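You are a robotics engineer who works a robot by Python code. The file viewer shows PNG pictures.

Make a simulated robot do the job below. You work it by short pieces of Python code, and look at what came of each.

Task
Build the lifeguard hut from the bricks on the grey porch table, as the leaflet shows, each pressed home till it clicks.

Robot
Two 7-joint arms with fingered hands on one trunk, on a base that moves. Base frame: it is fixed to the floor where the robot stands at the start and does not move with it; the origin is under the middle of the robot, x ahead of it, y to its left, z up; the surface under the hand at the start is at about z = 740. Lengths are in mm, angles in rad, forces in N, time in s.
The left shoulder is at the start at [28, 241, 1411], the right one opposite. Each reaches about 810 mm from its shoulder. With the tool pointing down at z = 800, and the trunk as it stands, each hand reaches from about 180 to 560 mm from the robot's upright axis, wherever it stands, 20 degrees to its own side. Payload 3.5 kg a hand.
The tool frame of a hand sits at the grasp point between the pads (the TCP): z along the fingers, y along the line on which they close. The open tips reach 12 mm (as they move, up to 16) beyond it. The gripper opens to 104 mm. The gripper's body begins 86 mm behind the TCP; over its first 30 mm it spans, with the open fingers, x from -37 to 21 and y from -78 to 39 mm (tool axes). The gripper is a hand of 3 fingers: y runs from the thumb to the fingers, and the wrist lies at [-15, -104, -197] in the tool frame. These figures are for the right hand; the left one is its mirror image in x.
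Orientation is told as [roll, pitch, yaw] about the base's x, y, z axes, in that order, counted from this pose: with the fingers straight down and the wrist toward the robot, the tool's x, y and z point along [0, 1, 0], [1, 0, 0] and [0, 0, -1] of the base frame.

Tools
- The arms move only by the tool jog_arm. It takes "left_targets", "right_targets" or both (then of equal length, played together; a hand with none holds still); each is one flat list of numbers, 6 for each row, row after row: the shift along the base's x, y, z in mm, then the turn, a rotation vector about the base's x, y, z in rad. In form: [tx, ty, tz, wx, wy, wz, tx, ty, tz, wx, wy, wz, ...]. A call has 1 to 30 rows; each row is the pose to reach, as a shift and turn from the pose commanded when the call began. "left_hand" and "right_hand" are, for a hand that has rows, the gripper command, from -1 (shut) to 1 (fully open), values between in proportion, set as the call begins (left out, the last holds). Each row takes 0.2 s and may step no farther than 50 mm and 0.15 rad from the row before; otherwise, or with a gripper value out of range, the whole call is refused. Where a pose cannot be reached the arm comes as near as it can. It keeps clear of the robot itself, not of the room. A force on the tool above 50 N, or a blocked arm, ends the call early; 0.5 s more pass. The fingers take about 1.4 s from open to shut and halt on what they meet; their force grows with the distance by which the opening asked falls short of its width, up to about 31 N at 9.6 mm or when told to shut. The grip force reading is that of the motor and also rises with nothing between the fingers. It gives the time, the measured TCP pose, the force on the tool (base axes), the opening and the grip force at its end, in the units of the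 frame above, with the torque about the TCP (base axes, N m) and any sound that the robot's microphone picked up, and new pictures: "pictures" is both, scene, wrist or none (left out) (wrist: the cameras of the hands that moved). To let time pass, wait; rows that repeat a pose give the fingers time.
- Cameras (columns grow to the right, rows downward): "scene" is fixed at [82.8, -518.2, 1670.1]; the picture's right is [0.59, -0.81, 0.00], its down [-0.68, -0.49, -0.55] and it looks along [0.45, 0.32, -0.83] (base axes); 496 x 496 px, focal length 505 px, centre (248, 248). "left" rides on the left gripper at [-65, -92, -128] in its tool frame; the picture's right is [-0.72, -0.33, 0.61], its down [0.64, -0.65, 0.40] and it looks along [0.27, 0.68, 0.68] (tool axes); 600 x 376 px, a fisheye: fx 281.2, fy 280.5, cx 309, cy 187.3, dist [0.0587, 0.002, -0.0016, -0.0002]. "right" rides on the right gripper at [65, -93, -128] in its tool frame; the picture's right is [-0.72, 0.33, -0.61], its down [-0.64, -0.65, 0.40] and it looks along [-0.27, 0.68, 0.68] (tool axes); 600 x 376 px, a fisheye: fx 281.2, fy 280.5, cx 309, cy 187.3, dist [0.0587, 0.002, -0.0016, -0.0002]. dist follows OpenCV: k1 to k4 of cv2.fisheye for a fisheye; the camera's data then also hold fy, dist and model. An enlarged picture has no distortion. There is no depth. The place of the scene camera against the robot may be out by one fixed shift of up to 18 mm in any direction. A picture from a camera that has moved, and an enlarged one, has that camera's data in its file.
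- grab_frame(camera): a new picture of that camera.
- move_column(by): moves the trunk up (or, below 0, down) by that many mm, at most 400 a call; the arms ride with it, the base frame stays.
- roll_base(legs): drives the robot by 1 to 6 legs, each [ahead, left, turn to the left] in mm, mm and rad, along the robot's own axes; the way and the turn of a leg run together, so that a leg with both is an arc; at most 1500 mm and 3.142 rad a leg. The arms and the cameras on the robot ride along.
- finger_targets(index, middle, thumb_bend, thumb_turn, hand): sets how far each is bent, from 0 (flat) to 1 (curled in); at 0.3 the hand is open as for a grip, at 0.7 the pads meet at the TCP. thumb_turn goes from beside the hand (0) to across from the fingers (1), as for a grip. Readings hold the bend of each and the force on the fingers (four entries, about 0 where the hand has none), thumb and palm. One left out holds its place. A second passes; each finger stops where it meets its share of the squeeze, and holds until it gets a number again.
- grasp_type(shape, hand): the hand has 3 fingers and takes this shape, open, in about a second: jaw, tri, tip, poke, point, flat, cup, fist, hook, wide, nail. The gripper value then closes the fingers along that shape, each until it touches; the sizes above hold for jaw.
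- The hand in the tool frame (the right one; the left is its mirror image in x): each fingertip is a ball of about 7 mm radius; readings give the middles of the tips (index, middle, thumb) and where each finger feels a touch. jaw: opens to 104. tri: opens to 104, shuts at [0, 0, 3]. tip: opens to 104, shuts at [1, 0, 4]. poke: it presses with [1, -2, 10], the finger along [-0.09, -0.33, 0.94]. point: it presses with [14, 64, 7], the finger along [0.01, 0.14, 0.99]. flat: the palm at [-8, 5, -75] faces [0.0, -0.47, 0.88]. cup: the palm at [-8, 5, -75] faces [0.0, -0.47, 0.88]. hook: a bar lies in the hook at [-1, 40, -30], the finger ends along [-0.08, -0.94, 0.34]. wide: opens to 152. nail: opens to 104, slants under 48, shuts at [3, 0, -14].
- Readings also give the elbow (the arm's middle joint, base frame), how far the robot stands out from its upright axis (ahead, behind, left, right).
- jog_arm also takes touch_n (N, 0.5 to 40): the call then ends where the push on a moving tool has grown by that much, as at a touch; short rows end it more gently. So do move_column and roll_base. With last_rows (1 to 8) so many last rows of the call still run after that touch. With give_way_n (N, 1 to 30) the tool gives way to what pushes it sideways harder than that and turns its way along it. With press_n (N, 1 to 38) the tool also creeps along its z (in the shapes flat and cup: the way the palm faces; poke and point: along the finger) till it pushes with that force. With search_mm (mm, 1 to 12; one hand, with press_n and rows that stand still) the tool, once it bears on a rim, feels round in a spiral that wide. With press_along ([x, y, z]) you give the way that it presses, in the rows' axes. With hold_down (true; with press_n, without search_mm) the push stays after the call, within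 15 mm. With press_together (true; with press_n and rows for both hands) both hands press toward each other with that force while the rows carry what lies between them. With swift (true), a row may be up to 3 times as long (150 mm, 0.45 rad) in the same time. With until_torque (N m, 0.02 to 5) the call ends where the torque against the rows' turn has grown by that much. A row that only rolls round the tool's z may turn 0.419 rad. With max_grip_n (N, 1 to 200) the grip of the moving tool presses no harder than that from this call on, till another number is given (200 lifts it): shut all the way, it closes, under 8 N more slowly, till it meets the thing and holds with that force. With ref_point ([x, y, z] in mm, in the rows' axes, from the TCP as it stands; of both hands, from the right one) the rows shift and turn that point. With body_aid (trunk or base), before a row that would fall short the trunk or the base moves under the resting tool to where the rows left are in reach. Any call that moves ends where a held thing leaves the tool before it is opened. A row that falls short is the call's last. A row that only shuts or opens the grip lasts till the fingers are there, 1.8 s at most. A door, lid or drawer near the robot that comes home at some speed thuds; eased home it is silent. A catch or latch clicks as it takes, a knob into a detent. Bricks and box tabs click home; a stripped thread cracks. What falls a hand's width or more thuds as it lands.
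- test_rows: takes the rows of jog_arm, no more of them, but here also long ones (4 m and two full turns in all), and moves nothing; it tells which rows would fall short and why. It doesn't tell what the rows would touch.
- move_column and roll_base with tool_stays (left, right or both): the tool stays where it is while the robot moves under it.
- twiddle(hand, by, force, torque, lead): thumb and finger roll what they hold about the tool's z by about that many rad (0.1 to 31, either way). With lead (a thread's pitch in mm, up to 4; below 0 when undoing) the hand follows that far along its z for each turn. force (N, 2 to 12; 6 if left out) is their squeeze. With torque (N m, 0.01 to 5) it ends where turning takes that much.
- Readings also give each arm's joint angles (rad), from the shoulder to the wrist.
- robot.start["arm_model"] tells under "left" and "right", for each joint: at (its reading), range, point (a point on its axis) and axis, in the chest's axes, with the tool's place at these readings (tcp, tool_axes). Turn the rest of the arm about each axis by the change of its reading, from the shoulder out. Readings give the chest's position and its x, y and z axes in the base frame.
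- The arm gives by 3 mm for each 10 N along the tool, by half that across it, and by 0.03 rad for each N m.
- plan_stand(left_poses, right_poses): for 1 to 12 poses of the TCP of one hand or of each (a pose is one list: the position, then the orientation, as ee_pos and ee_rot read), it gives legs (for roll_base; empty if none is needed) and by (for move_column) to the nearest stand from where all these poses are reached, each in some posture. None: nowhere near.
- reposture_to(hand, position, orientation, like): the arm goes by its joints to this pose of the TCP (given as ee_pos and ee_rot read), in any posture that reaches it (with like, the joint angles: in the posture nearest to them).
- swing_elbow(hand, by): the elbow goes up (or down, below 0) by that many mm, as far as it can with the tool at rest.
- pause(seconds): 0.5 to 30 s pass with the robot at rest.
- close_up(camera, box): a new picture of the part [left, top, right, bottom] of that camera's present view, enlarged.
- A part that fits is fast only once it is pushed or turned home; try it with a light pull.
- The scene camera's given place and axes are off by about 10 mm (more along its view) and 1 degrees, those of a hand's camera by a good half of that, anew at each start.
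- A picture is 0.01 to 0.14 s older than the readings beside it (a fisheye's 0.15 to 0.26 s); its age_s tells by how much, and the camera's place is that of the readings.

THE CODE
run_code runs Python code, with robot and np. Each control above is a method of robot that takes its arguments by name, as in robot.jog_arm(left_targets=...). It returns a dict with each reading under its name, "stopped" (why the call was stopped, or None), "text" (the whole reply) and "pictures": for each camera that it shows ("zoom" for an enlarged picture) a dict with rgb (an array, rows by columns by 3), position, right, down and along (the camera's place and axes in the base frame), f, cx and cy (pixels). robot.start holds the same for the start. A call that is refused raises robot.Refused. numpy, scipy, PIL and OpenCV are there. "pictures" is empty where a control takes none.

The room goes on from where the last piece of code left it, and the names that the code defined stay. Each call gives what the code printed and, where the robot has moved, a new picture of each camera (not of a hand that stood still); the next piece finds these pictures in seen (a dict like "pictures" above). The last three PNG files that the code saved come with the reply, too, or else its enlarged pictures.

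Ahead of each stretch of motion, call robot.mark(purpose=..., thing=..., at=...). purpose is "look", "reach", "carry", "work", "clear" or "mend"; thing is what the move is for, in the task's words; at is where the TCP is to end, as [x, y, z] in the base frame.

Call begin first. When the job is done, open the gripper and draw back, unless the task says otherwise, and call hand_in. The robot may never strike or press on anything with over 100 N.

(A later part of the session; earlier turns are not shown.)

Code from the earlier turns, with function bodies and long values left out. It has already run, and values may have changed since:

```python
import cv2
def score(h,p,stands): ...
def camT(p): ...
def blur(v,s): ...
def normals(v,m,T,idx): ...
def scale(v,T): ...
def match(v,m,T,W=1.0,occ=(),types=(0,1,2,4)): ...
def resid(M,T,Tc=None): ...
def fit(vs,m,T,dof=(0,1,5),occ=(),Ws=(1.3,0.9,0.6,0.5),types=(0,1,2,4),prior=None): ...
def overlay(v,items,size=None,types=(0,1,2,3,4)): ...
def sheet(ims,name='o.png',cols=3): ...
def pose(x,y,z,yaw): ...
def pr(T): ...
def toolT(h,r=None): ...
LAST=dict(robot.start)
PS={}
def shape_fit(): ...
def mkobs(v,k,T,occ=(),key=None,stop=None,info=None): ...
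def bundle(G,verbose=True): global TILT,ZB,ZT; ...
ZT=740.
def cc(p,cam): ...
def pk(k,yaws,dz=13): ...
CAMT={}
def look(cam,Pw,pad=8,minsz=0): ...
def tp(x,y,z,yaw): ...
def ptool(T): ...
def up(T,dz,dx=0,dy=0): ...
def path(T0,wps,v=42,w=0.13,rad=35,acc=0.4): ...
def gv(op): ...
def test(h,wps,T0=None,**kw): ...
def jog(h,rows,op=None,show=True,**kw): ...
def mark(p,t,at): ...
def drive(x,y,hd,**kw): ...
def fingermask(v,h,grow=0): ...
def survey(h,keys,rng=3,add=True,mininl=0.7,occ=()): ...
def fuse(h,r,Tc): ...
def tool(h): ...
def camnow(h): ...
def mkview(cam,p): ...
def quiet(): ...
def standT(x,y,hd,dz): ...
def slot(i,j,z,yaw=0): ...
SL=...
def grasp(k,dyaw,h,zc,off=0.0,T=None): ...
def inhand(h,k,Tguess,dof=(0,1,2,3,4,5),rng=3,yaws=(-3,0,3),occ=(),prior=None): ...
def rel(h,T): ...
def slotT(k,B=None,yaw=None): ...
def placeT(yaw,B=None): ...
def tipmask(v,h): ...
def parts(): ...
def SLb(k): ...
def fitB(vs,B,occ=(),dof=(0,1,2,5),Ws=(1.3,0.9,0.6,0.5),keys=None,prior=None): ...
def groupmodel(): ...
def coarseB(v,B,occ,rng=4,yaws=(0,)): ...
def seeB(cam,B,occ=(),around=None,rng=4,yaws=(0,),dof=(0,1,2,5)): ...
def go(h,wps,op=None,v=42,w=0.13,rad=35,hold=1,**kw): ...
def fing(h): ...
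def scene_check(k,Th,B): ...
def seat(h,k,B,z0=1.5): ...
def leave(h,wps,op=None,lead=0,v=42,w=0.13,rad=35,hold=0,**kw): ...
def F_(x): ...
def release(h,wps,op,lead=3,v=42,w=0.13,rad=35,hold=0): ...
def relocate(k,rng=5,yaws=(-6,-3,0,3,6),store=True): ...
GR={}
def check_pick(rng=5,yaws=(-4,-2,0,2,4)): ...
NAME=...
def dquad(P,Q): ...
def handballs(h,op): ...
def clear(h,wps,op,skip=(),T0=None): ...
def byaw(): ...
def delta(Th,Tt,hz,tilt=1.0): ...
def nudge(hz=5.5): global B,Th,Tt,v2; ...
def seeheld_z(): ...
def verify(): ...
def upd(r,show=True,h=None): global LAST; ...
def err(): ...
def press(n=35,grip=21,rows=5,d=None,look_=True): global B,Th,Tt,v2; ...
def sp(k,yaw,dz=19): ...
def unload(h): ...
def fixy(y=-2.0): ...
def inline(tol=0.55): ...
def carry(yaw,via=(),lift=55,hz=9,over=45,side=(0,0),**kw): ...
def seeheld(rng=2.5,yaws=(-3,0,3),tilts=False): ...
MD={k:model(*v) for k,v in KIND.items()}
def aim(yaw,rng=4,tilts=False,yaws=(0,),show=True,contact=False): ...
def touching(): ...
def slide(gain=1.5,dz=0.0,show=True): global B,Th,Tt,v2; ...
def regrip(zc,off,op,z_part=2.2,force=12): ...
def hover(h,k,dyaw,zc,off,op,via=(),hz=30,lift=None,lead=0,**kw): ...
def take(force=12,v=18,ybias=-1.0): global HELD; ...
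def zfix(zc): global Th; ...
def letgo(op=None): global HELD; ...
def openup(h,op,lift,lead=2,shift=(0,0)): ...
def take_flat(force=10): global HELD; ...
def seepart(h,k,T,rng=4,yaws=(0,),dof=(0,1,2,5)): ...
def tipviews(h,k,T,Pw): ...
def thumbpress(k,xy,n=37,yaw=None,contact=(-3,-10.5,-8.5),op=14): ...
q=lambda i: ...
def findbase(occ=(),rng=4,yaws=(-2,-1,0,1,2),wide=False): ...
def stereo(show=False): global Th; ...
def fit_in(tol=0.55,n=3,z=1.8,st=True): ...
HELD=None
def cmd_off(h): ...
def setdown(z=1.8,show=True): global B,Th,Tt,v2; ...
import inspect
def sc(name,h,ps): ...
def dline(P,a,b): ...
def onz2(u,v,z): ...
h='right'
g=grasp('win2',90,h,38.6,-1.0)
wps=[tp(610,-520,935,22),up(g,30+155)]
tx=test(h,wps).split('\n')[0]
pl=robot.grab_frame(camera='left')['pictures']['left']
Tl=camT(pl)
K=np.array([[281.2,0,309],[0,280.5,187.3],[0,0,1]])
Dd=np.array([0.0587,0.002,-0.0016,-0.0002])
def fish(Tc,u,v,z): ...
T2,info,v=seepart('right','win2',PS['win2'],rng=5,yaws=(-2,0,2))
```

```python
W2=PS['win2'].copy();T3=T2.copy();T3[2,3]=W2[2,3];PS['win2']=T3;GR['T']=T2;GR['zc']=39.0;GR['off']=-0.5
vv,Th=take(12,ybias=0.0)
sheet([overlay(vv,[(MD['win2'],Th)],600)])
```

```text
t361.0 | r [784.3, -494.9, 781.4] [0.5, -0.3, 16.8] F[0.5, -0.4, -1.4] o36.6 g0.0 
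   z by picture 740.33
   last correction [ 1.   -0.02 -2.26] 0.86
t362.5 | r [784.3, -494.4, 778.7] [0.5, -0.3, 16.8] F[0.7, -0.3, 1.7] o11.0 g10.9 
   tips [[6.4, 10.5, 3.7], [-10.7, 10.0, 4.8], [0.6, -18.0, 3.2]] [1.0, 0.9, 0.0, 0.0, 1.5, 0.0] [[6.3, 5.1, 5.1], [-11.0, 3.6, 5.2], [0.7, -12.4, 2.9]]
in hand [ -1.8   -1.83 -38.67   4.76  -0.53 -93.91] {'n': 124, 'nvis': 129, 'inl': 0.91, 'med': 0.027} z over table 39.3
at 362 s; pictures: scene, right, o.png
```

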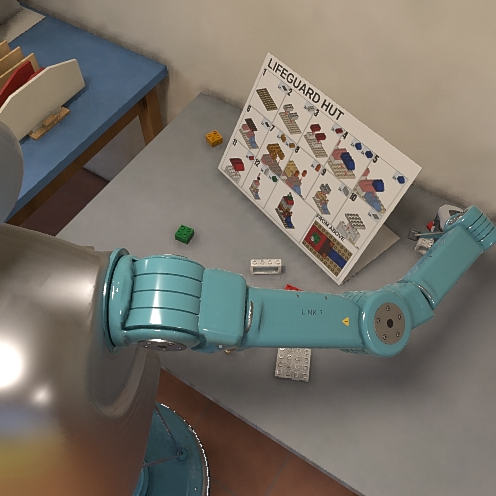

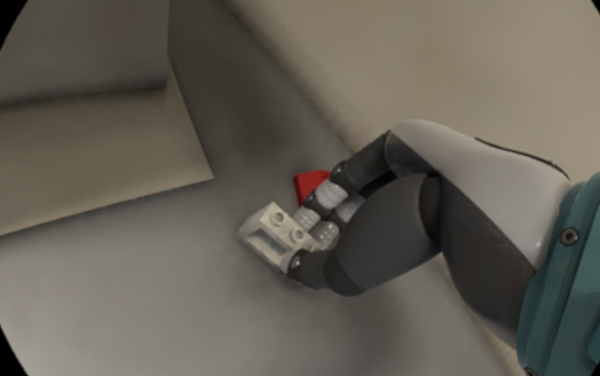

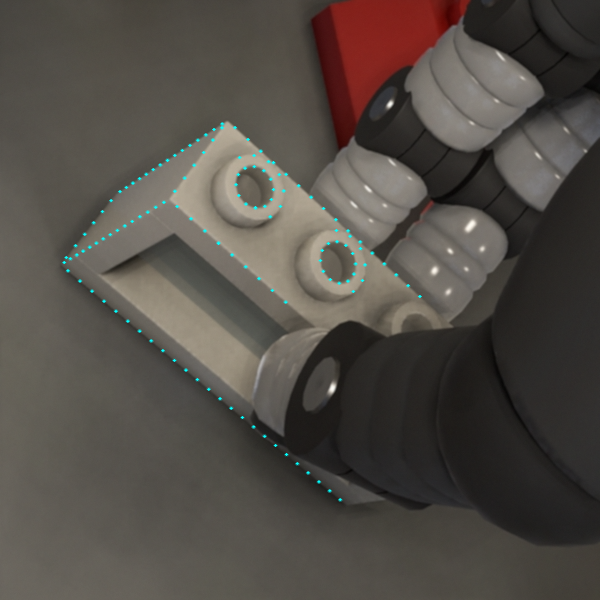

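```python
mark('carry',NAME['win2'],PS['base']@SL['win1'])
jog('right',[[0,0,0,0,0,0],[0,0,0,0,0,0],[0,0,2,0,0,0],[-1,0,6,0,0,0],[-2,0,12,0,0,0],[-2,0,14,0,0,0]],op=0,max_grip_n=12);fing('right')
Th,info,vv=seeheld(rng=3,tilts=True);print(rel('right',Th),info,pr(Th));sheet([overlay(vv,[(MD['win2'],Th)],600)])
```

```text
t364.0 | r [782.4, -495.1, 791.6] [0.4, -0.2, 16.8] F[-0.8, -0.5, 0.1] o8.3 g11.9 
   tips [[5.9, 9.7, 3.0], [-11.7, 9.0, 3.8], [1.7, -16.1, 3.4]] [7.1, 4.5, 0.0, 0.0, 11.7, 0.0] [[5.7, 6.2, 3.8], [-10.8, 4.1, 5.1], [0.6, -10.1, 2.9]]
[ -3.7   -2.12 -38.88   1.56  -0.99 -95.37] {'n': 128, 'nvis': 128, 'inl': 0.98, 'med': 0.031} [ 779.27 -497.62  753.69    1.77   -0.57  -78.53]
at 364 s; pictures: scene, right, o.png
```

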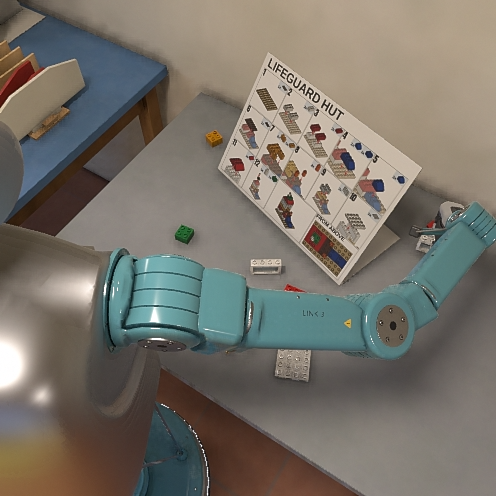

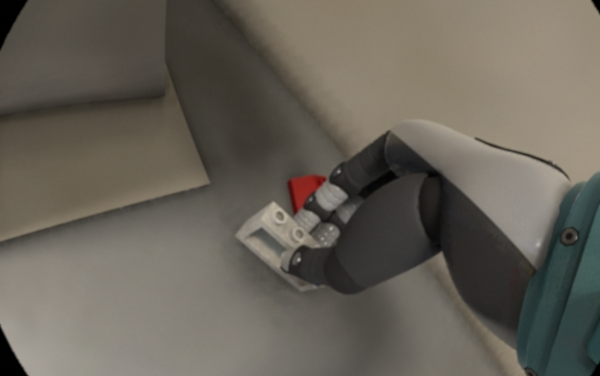

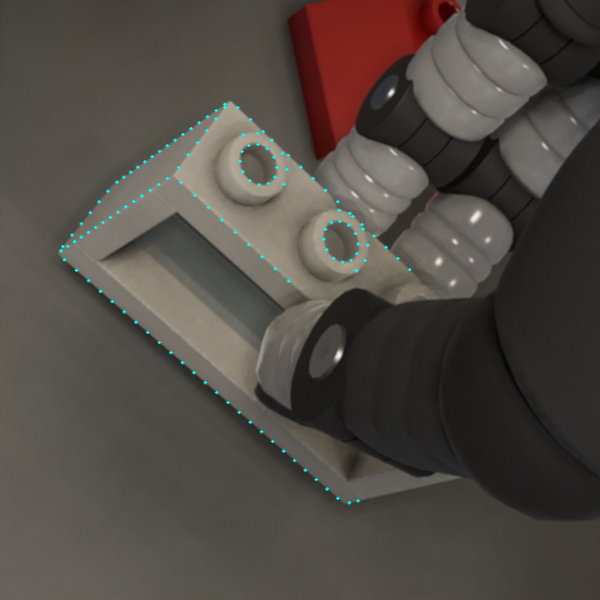

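```python
SL['win1'],SL['win2']=SL['win2'],SL['win1'];PS['base']=pose(397.0,-208.5,ZT,80.5)
HELD['yaw']=byaw();t0=placeT(HELD['yaw']);print(ptool(t0))
st=(30.9,-127.9,32.8)
for p in[(560,-440,870,10),(540,-400,880,8),(520,-370,890,5),(580,-470,860,10)]: print(p,np.round(score('right',p,[(*st,d) for d in(-255,-200,-100,-20,0)]),2))
wps=[up(tool('right'),40,-25,-8),tp(640,-505,860,12),tp(560,-440,875,8)]
tx=test('right',wps).split('\n')[0];cl=clear('right',wps,15);print(tx,cl)
```

```text
[ 417.52 -258.8   849.4     1.14    1.46   -4.13]
(560, -440, 870, 10) [0.3  0.39 0.65 0.86 0.94]
(540, -400, 880, 8) [0.13 0.22 0.49 0.77 0.85]
(520, -370, 890, 5) [-1.    0.08  0.35  0.63  0.71]
(580, -470, 860, 10) [0.45 0.55 0.76 0.87 0.99]
every row is in reach {'rs22': 37.1, 'leaflet': 38.4, 'rs2': 67.9, 'wround': 79.5}
at 364 s; pictures: scene
```

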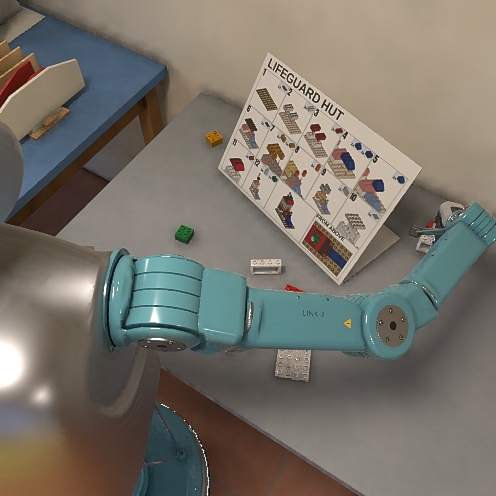

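```python
mark('carry',NAME['win2'],t0)
go('right',wps,rad=60,hold=0,v=38)
upd(robot.move_column(by=245,tool_stays='right'));print(ptool(tool('right')),LAST['chest position'],LAST['right_joint angles'],LAST['right_elbow']);fing('right')
Th,info,vv=seeheld(rng=3);print(rel('right',Th),info)
Br,inl,v=seeB('right',PS['base'],[(MD['win2'],Th)],rng=6,yaws=(-2,-1,0,1,2));print(pr(Br),q(inl));quiet()
```

```text
t366.2 | r [558.5, -441.0, 871.1] [-0.2, -0.1, 8.0] F[0.2, -0.1, -0.4] o8.6 g11.9 
   at [ 558.39 -441.08  871.94   -0.24   -0.11    7.99] miss [-1.61 -1.08 -3.06 -0.22 -0.14 -0.01]
t370.3 | l [89.0, 332.9, 989.2] [0.2, -0.1, 42.8] F[-0.1, 0.2, 0.0] o26.6 g0.1 | r [558.8, -443.5, 871.5] [-0.1, 0.0, 8.1] F[0.1, -0.2, -0.4] o8.8 g12.2 
[ 559.54 -441.88  872.02   -0.18   -0.      8.11] [39.6, -126.0, 1399.8] [-0.394, 0.436, 0.501, 1.553, 0.604, -0.738, -0.052] [187.8, -481.4, 1143.7]
   tips [[5.9, 9.7, 3.0], [-10.9, 9.2, 4.7], [1.1, -14.5, 2.9]] [6.5, 4.5, 0.1, 0.1, 11.0, 0.0] [[5.5, 6.4, 3.6], [-11.2, 5.3, 4.1], [0.0, -9.7, 3.4]]
[ -4.18  -1.79 -39.01   0.45  -1.15 -94.2 ] {'n': 124, 'nvis': 125, 'inl': 0.98, 'med': 0.022}
Traceback (most recent call last):
  File "code151", line 6, in <module>
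    Br,inl,v=seeB('right',PS['base'],[(MD['win2'],Th)],rng=6,yaws=(-2,-1,0,1,2));print(pr(Br),q(inl));quiet()
             ~~~~^^^^^^^^^^^^^^^^^^^^^^^^^^^^^^^^^^^^^^^^^^^^^^^^^^^^^^^^^^^^^^^
TypeError: 'NoneType' object is not subscriptable
at 370 s; pictures: scene, right, left, 1109_zoom.png
```

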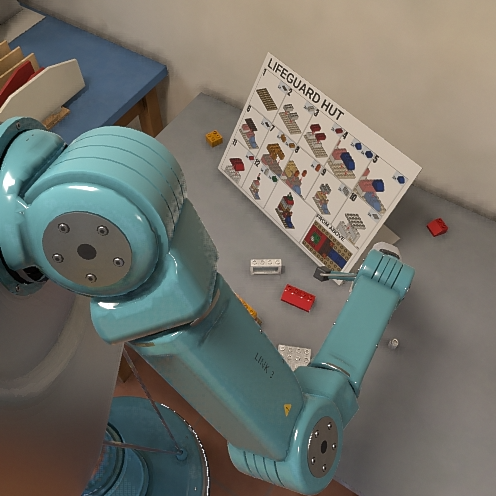

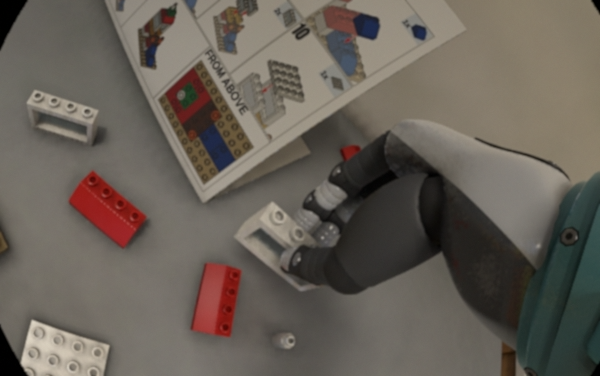

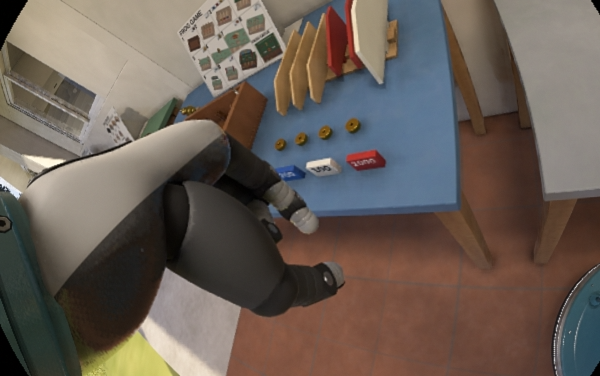

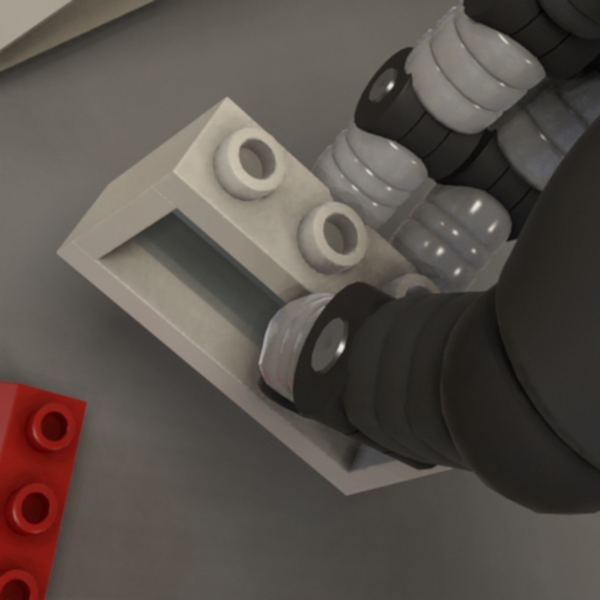

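```python
t0=placeT(HELD['yaw']);wps=[up(t0,30),up(t0,10)]
tx=test('right',wps+[t0]).split('\n')[0];cl=clear('right',wps,15);print(ptool(t0),tx,cl)
if tx.startswith('every'):
    mark('carry',NAME['win2'],t0);go('right',wps,hold=2,rad=25,v=38)
    B,Th,Tt,v2=aim(HELD['yaw'],rng=4);print(np.round(err(),2))
```

```text
[ 417.25 -259.23  849.6     1.18    0.37   -5.3 ] every row is in reach {'yel24': 5.8, 'yel12a': 5.8, 'or2': 17.5, 'brown': 25.0}
t372.6 | r [417.0, -257.8, 857.4] [1.1, 0.7, -5.2] F[0.0, -0.8, -0.7] o8.8 g11.9 
   at [ 416.22 -256.68  857.91    1.09    0.63   -5.15] miss [-1.03  2.55 -1.69 -0.06  0.27  0.15]
held 0.99 [ -4.38  -1.77 -39.28   0.13  -1.23 -94.2 ] base 0.88 [ 396.83 -207.86  739.38   80.67] 
  off [-1.4   1.85  8.88]  deg [-0.09  0.6  -0.02]
[2.33 8.8  8.96]
at 373 s; pictures: scene, right, o.png
```

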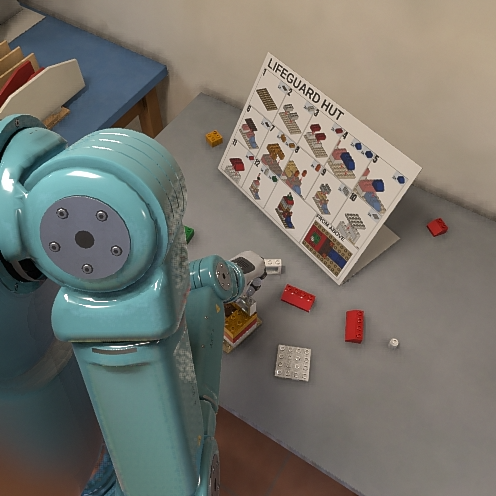

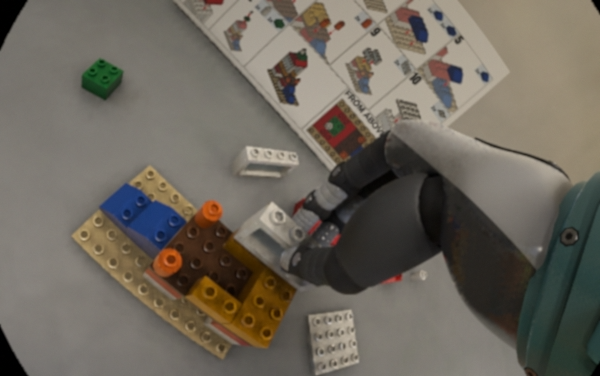

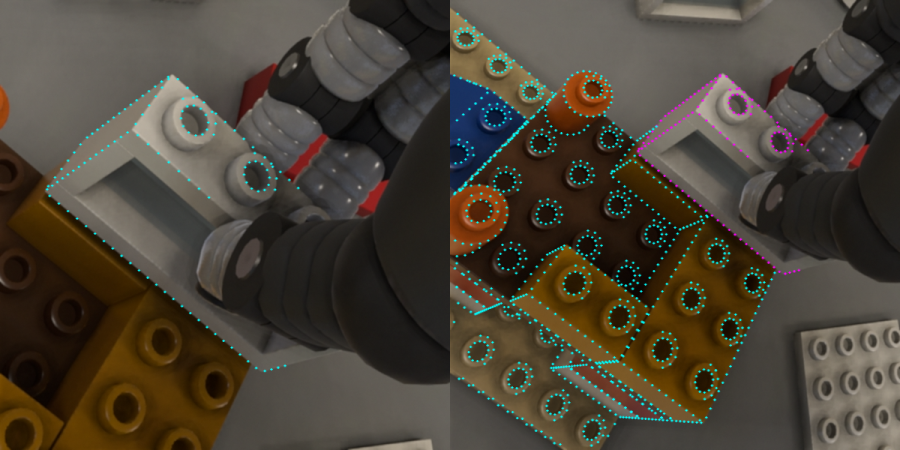

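```python
stereo();print(np.round(err(),2))
nudge(5.8);stereo(True);print(np.round(err(),2))
```

```text
scene sees too little of the model 0.41
[2.33 8.8  8.96]
t373.3 | r [417.2, -259.8, 856.2] [1.3, 0.2, -5.3] F[-0.3, 0.4, -1.1] o8.8 g12.0 
held 0.91 [ -4.31  -1.8  -39.38   0.09  -1.23 -94.19] base 0.89 [ 397.62 -207.81  739.61   80.54] 
  off [-0.69 -1.36  6.69]  deg [0.17 0.16 0.07]
   scene sees too little of the model 0.36
[1.54 6.63 6.74]
at 373 s; pictures: scene, right, o.png
```

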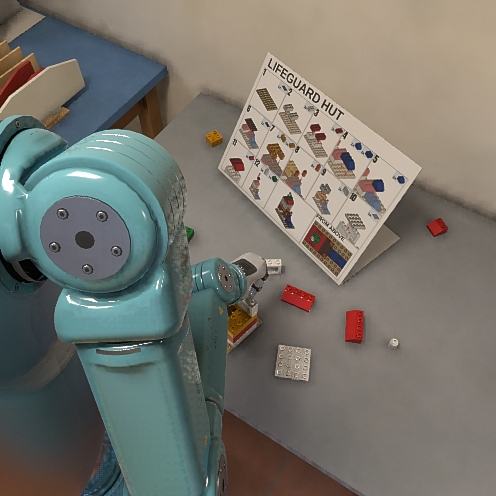

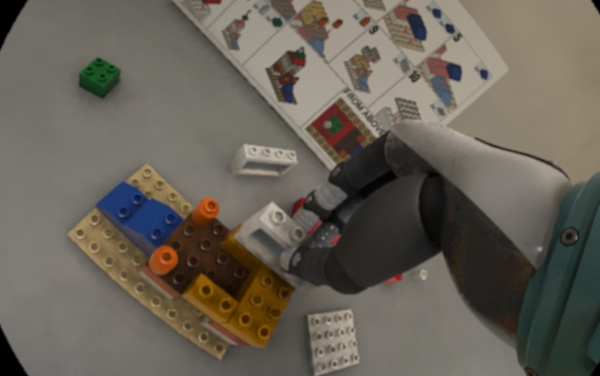

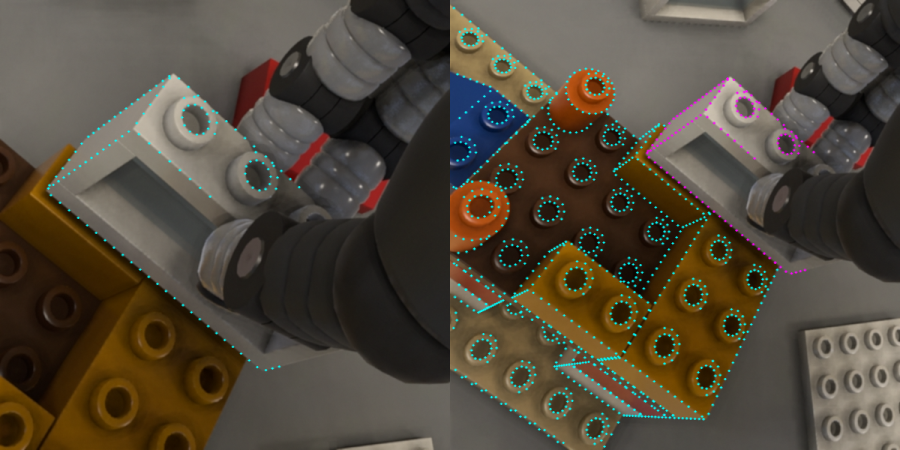

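```python
setdown(z=2.0)
```

```text
t374.5 | r [418.0, -259.1, 853.7] [1.4, -0.7, -5.2] F[0.2, 0.7, 2.4] o9.2 g11.5 
held 0.97 [ -4.14  -2.54 -39.59   0.14  -1.48 -93.25] base 0.89 [ 397.06 -208.35  740.26   80.54] 
  off [ 1.25 -0.3   3.69] raw [ 0.96 -0.07  4.24] deg [-0.17 -0.61  1.01]
  worst stud, lowest, highest [1.71 3.66 3.71]
at 374 s; pictures: scene, o.png
```

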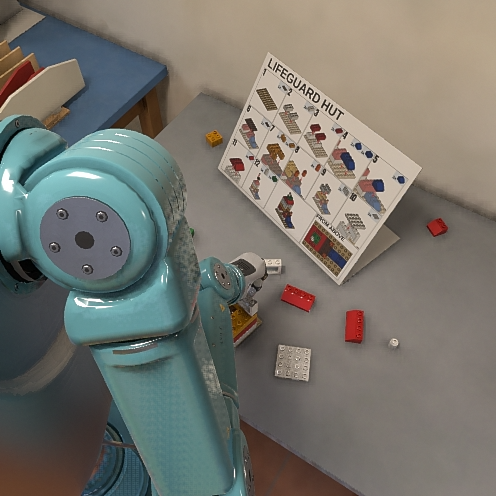

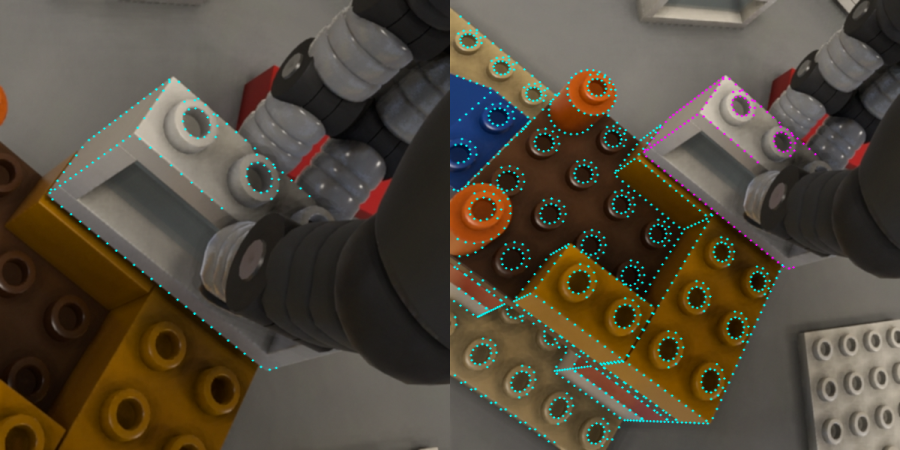

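```python
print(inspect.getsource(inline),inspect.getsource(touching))
slide(1.3)
```

```text
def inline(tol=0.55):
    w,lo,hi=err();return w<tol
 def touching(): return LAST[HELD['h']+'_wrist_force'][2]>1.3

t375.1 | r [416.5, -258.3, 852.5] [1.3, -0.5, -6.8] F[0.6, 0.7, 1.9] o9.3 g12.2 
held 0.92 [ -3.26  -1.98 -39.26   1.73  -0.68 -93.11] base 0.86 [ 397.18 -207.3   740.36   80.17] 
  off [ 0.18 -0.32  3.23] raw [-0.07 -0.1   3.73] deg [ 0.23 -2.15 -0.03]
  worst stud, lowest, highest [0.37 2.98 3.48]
at 375 s; pictures: scene, o.png
```

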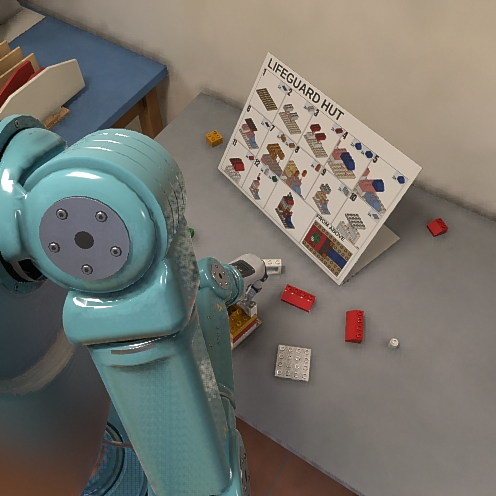

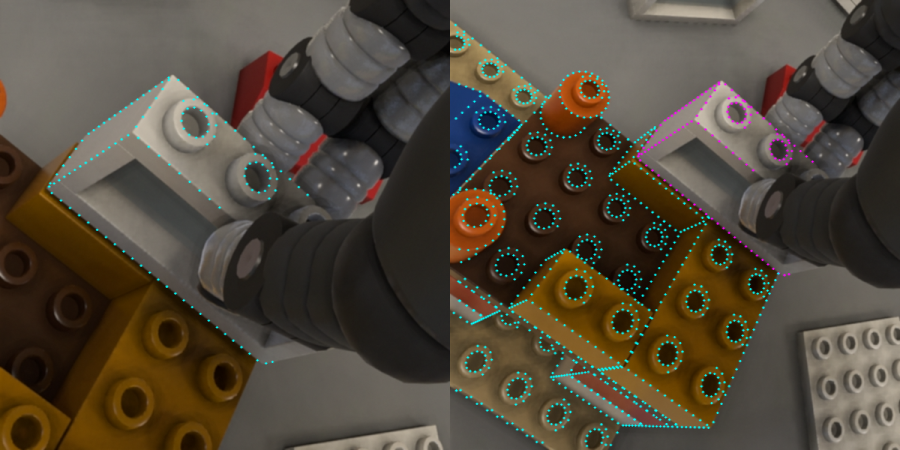

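```python
ok=press(24,19,d=[1.0,0,0,0,0,0],rows=4);print(ok)
```

```text
t376.2 | r [418.0, -257.5, 846.2] [1.3, -0.7, -6.8] F[-1.0, -0.9, 19.8] o9.8 g19.9 [('heard', 'click')]
   tips [[5.5, 9.8, 3.8], [-9.9, 8.9, 3.1], [0.2, -16.2, 2.9]] [12.3, 8.1, 0.1, 0.0, 21.6, 0.0] [[4.6, 5.5, 3.2], [-10.4, 3.2, 2.6], [-0.4, -11.2, 2.8]]
held 0.93 [ -5.03  -2.29 -36.31  -0.54  -1.17 -92.86] base 0.88 [ 396.77 -207.78  740.27   80.33] 
  off [ 0.1  -0.17 -0.09]  deg [ 0.15 -0.14  0.07]
worst stud, lowest, highest [ 0.22 -0.16 -0.01]
True
at 376 s; pictures: scene, right, 1136_zoom.png, 1137_zoom.png, 1138_zoom.png
```

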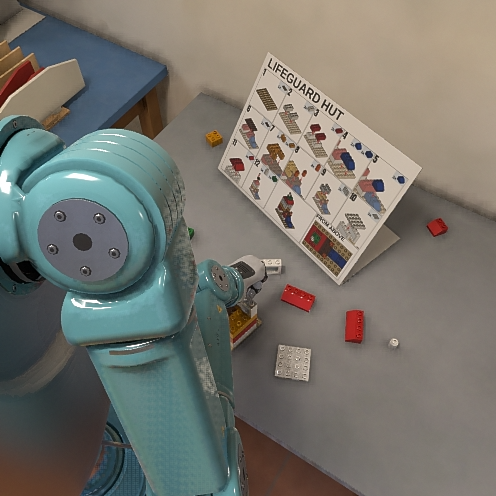

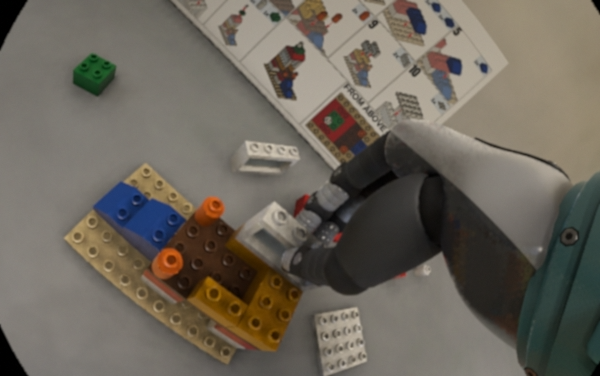

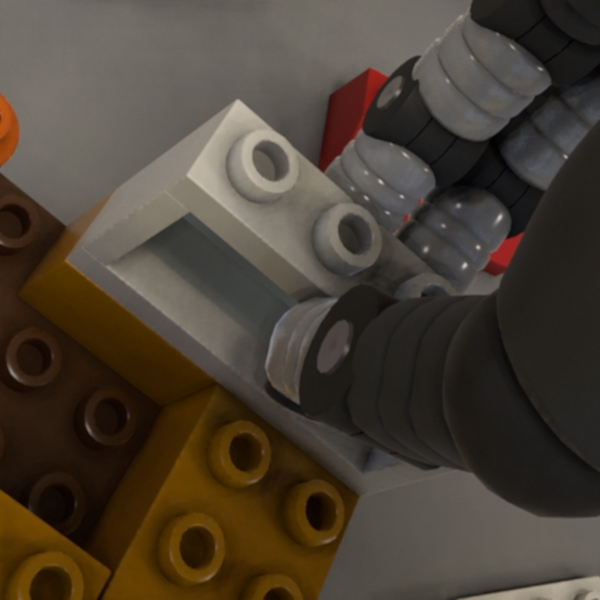

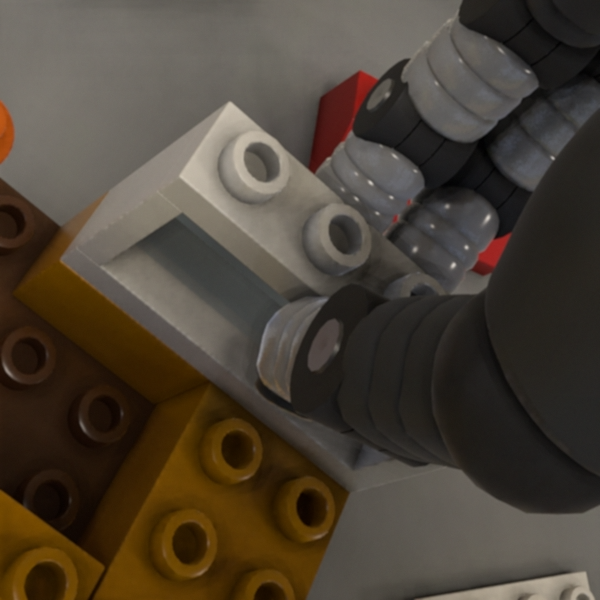

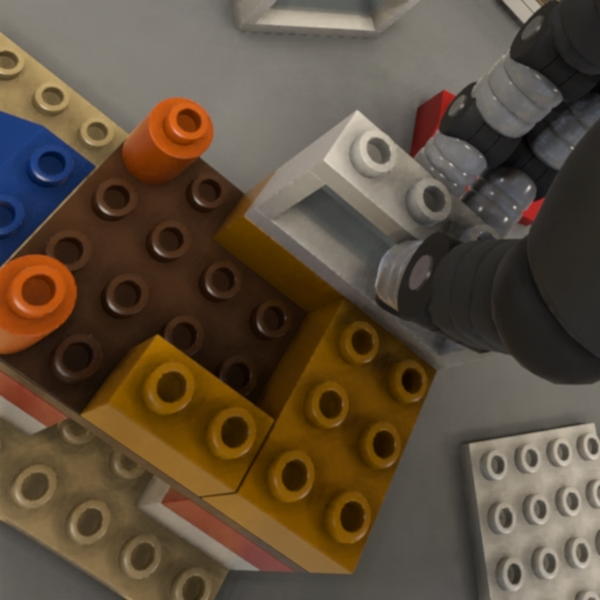

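```python
letgo();openup('right',36,30)
GR.clear();ok=hover('right','win1',90,39.0,-0.5,36,via=[tp(500,-245,885,22)],hz=28)
if ok: check_pick()
```

```text
t376.9 | r [414.8, -258.9, 848.5] [1.1, -0.3, -6.8] F[0.5, 0.6, 0.8] o9.5 g12.8 
t379.3 | r [417.0, -259.2, 877.7] [1.1, -0.3, -6.7] F[0.6, 0.5, 0.3] o36.2 g0.1 
[ 532.79 -232.88  779.32   -0.03   -0.04   36.38] every row is in reach {'win2': 15.6, 'rs1': 40.3, 'yel24': 53.0, 'yel12a': 53.7}
t381.4 | r [530.4, -231.6, 808.0] [0.1, -0.4, 36.6] F[0.4, 0.4, 0.2] o36.2 g0.1 
   miss [-2.44  1.81  0.38]
hand win1 [ 0.26  0.22 -2.68  0.3 ] {'n': 147, 'nvis': 149, 'inl': 0.87, 'med': 0.063}
scene win1 [-2.55 -1.74 -1.29] 0.48
at 381 s; pictures: scene, right, o.png
```

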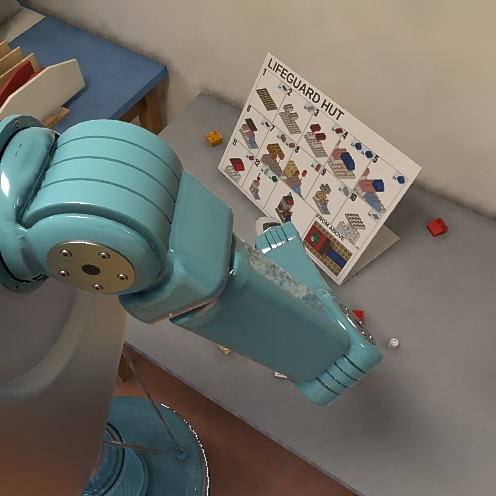

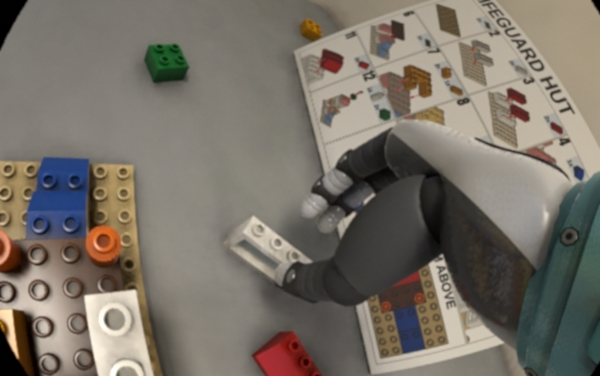

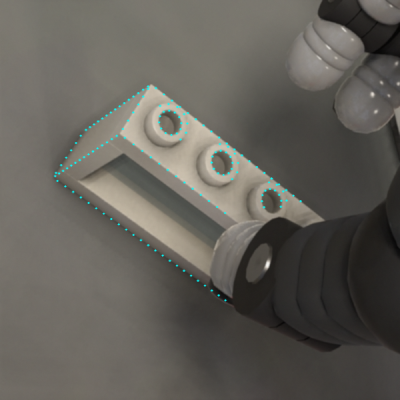

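```python
CAMT.clear();T2,info,v=seepart('right','win1',PS['win1'],rng=4,yaws=(-2,0,2));print(pr(T2)-pr(PS['win1']),info,ptool(tool('right')))
if info['inl']>0.8 and abs(T2[2,3]-PS['win1'][2,3])<1.6:
    GR['T']=T2;GR['off']=0.5
    vv,Th=take(12,ybias=-2.3)
    sheet([overlay(vv,[(MD['win1'],Th)],500)])
```

```text
[-0.02  0.19 -2.31  0.    0.    0.24] {'n': 115, 'nvis': 119, 'inl': 0.9, 'med': 0.048} [ 530.35 -231.07  807.7     0.09   -0.3    36.55]
at 381 s; pictures: 1151_zoom.png
```

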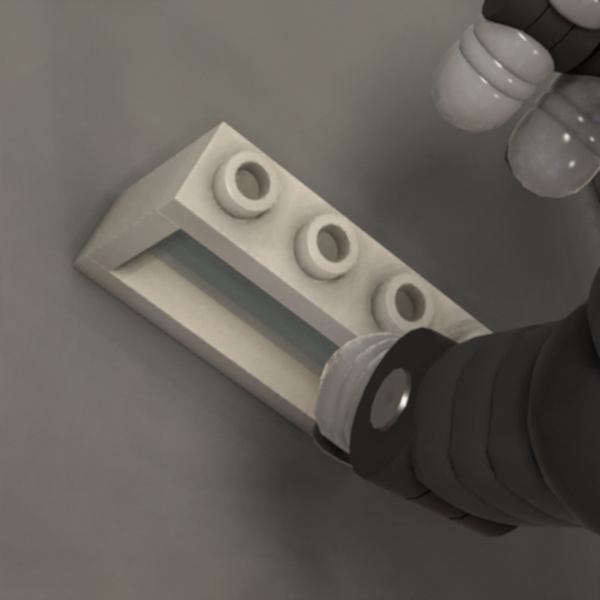

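```python
GR['T']=T2;GR['off']=0.5
vv,Th=take(12,ybias=-2.3)
sheet([overlay(vv,[(MD['win1'],Th)],500)])
```

```text
t382.7 | r [536.9, -234.1, 780.3] [-0.3, 0.2, 36.3] F[-0.2, 0.1, -0.2] o36.2 g0.0 
   z by picture 741.3
   last correction [-0.71  1.92 -1.8 ] 0.87
t384.2 | r [536.5, -231.7, 778.8] [-0.3, 0.2, 36.3] F[0.1, 0.7, 0.1] o12.2 g7.1 
t384.7 | r [536.5, -231.9, 778.7] [-0.3, 0.2, 36.3] F[0.1, 0.0, -0.4] o11.4 g11.6 
   tips [[6.3, 14.1, 4.1], [-10.3, 12.6, 3.9], [1.4, -11.5, 3.1]] [6.1, 4.9, 0.0, 0.0, 10.7, 0.0] [[7.3, 9.6, 4.2], [-10.9, 8.0, 3.7], [1.0, -6.9, 3.4]]
in hand [ -0.8    1.61 -38.2   -1.03   0.42 -96.19] {'n': 128, 'nvis': 129, 'inl': 0.95, 'med': 0.027} z over table 38.9
at 385 s; pictures: scene, right, o.png
```

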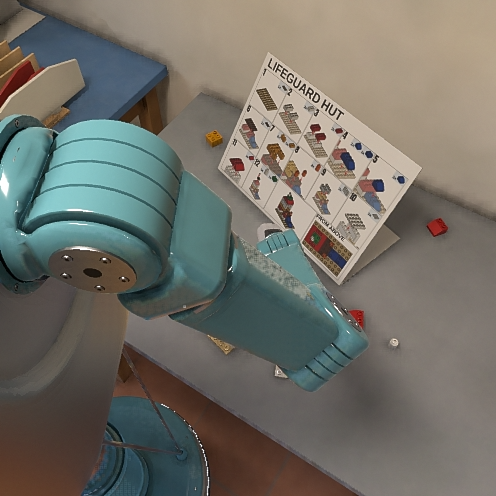

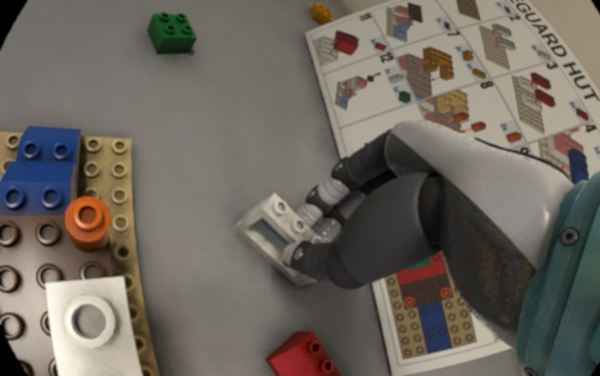

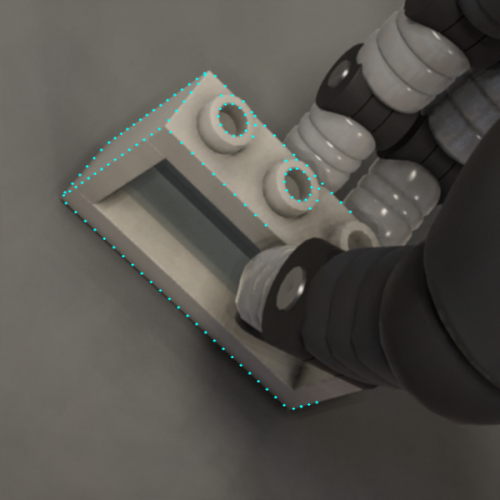

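```python
HELD['yaw']=byaw();t0=placeT(HELD['yaw']);c=tool('right')
wps=[up(c,75),tp(470,-240,906,18),up(t0,57),up(t0,10)]
tx=test('right',wps+[t0]).split('\n')[0];cl=clear('right',wps,16);print(ptool(t0),tx,cl)
if tx.startswith('every') and cl['win2']>6:
    mark('carry',NAME['win1'],t0);go('right',wps,hold=2,rad=28,v=38)
    B,Th,Tt,v2=aim(HELD['yaw'],rng=4);print(np.round(err(),2))
```

```text
[ 365.48 -253.15  848.81   -0.53   -0.98   -3.31] every row is in reach {'yel24': 5.8, 'yel12b': 5.8, 'win2': 14.3, 'or1': 17.5}
t387.2 | r [365.0, -251.9, 859.0] [-0.3, -1.1, -3.1] F[-0.1, -0.4, 0.2] o11.8 g12.3 
   at [ 365.12 -252.4   859.21   -0.41   -1.1    -3.12] miss [-0.37  0.74  0.4   0.11 -0.12  0.19]
held 0.98 [ -0.68   2.08 -38.25  -0.22   0.39 -96.47] base 0.77 [ 394.99 -208.29  741.3    79.97] 
  off [2.27 0.78 9.24]  deg [-0.05 -0.93  0.44]
[2.56 9.19 9.28]
at 387 s; pictures: scene, right, o.png
```

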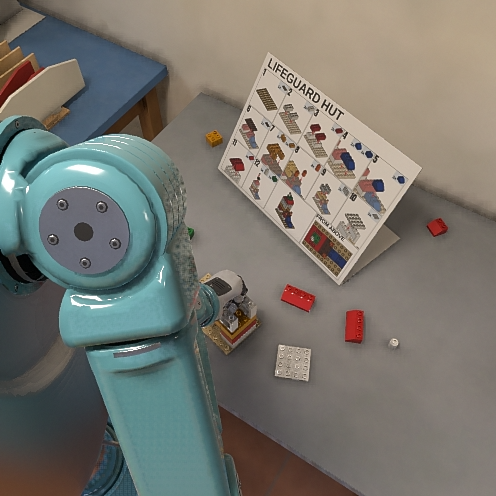

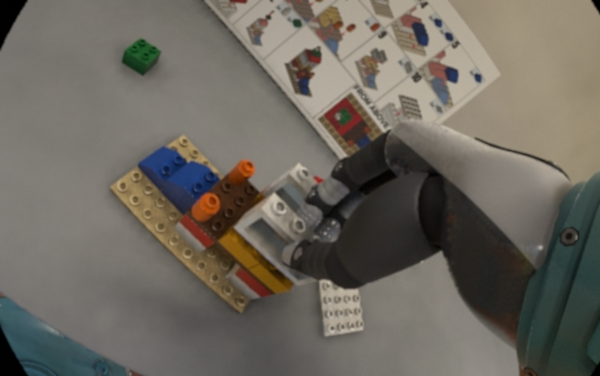

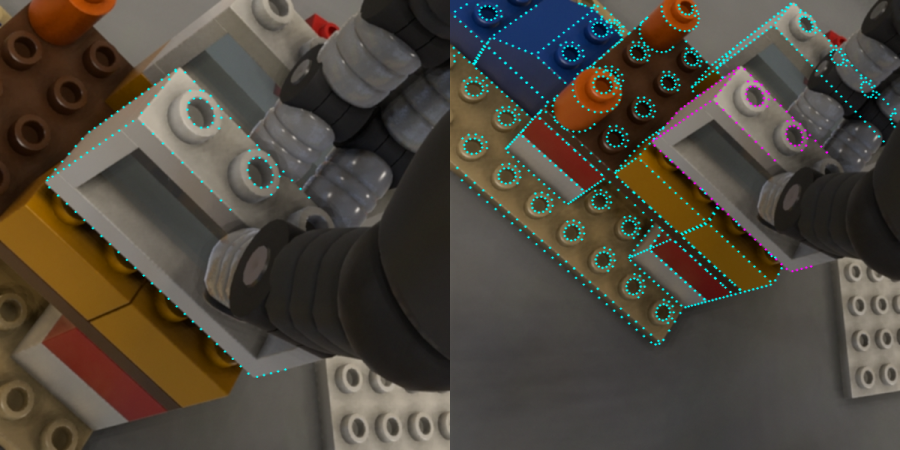

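```python
stereo();setdown(z=2.0);stereo();print(np.round(err(),2))
```

```text
stereo [127, 155] [131, 210] off [2.01 0.89 9.59] [-0.07 -1.03  0.36] in hand z -37.89
t388.4 | r [365.1, -252.4, 852.2] [-0.3, 0.1, -3.7] F[0.4, -0.3, 1.9] o11.8 g12.3 
held 0.96 [ -1.11   2.14 -38.13  -1.     0.52 -96.36] base 0.76 [ 395.69 -207.82  740.76   80.01] 
  off [ 0.26 -0.12  3.19] raw [ 0.16 -0.04  3.37] deg [ 0.38  1.   -0.03]
  worst stud, lowest, highest [0.3  3.11 3.28]
   stereo [124, 148] [130, 210] off [ 0.11 -0.06  3.33] [ 0.46  1.08 -0.08] in hand z -37.99
[0.16 3.22 3.44]
at 388 s; pictures: scene, right, o.png
```

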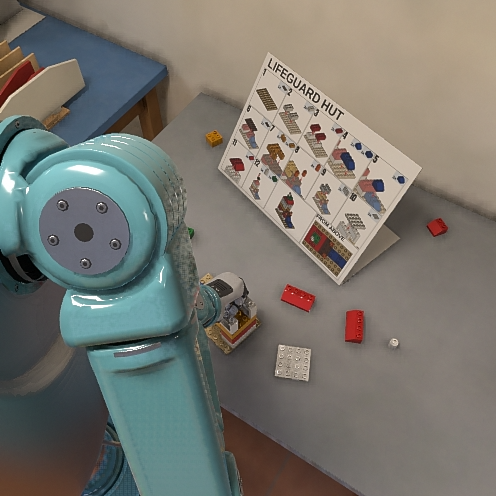

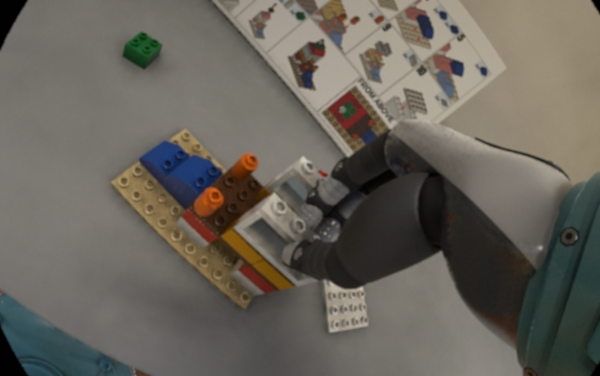

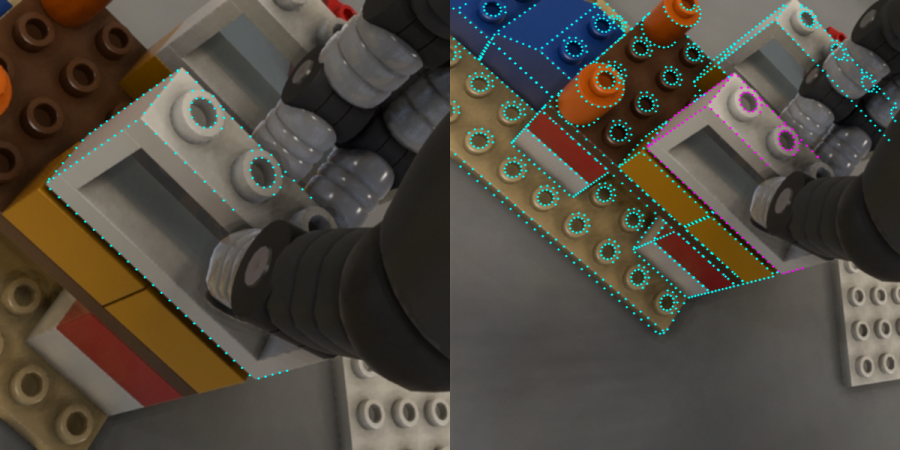

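```python
ok=press(24,19,d=[-0.6,0,0,0,0,0],rows=4);print(ok)
```

```text
t389.5 | r [364.9, -251.9, 846.4] [-0.2, -0.3, -3.7] F[-2.1, -2.2, 18.6] o12.2 g19.4 
   tips [[5.2, 13.2, 3.6], [-11.3, 11.7, 3.2], [0.0, -12.0, 2.9]] [11.0, 8.8, 0.1, 0.1, 22.0, 0.0] [[5.1, 9.1, 2.7], [-11.1, 6.9, 1.1], [-0.1, -6.8, 2.7]]
held 0.98 [ -2.13   1.2  -35.17  -1.86   0.32 -96.41] base 0.75 [ 395.69 -207.73  740.44   79.96] 
  off [-0.14 -0.    0.41]  deg [0.45 1.4  0.04]
worst stud, lowest, highest [0.15 0.32 0.49]
False
at 390 s; pictures: scene, right, o.png
```

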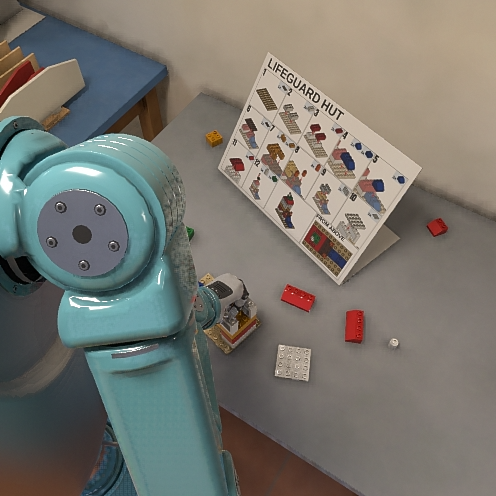

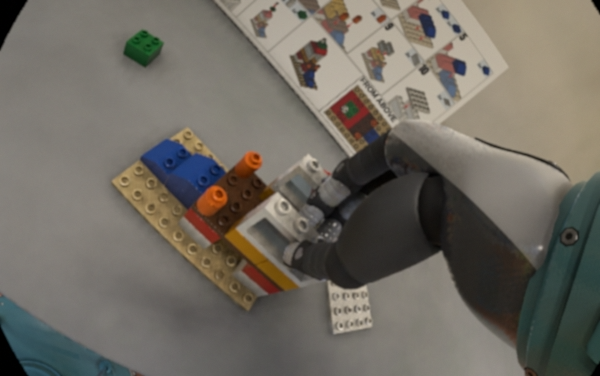

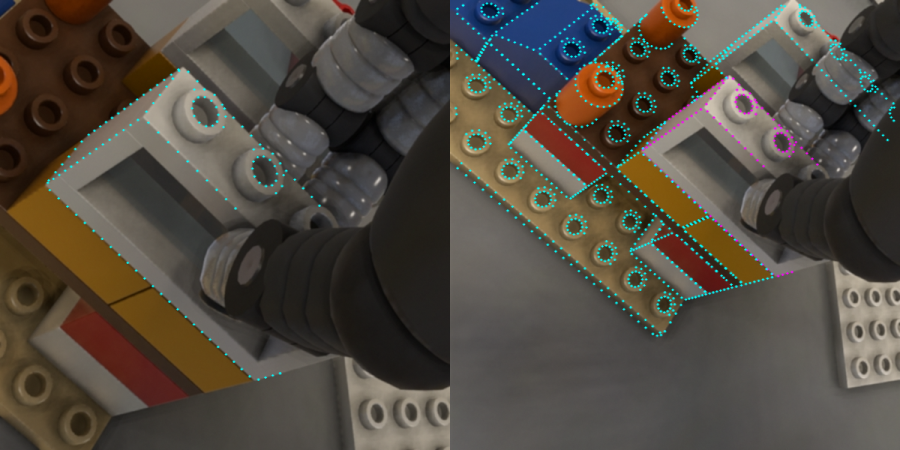

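```python
ok=press(27,20,d=[-1.3,-0.3,0,0,0,0],rows=4);print(ok)
```

```text
t390.8 | r [363.6, -252.3, 829.8] [-0.1, -0.5, -3.6] F[-4.1, -2.2, 20.1] o10.2 g20.3 
   tips [[5.3, 8.1, 1.1], [-11.5, 6.5, 1.6], [1.2, -2.2, 0.3]] [8.7, 6.0, 0.0, 0.0, 18.7, 0.0] [[4.8, 3.7, -0.3], [-11.5, 1.4, 1.5], [0.0, -0.2, 0.2]]
held 0.60 [ -3.02   1.29 -37.8   -9.26   1.26 -94.49] base 0.74 [ 392.81 -206.65  741.05   81.8 ] 
  off [ -1.06   0.23 -18.26]  deg [2.38 8.51 0.29]
worst stud, lowest, highest [  1.17 -18.75 -17.78]
False
at 391 s; pictures: scene, right, o.png
```

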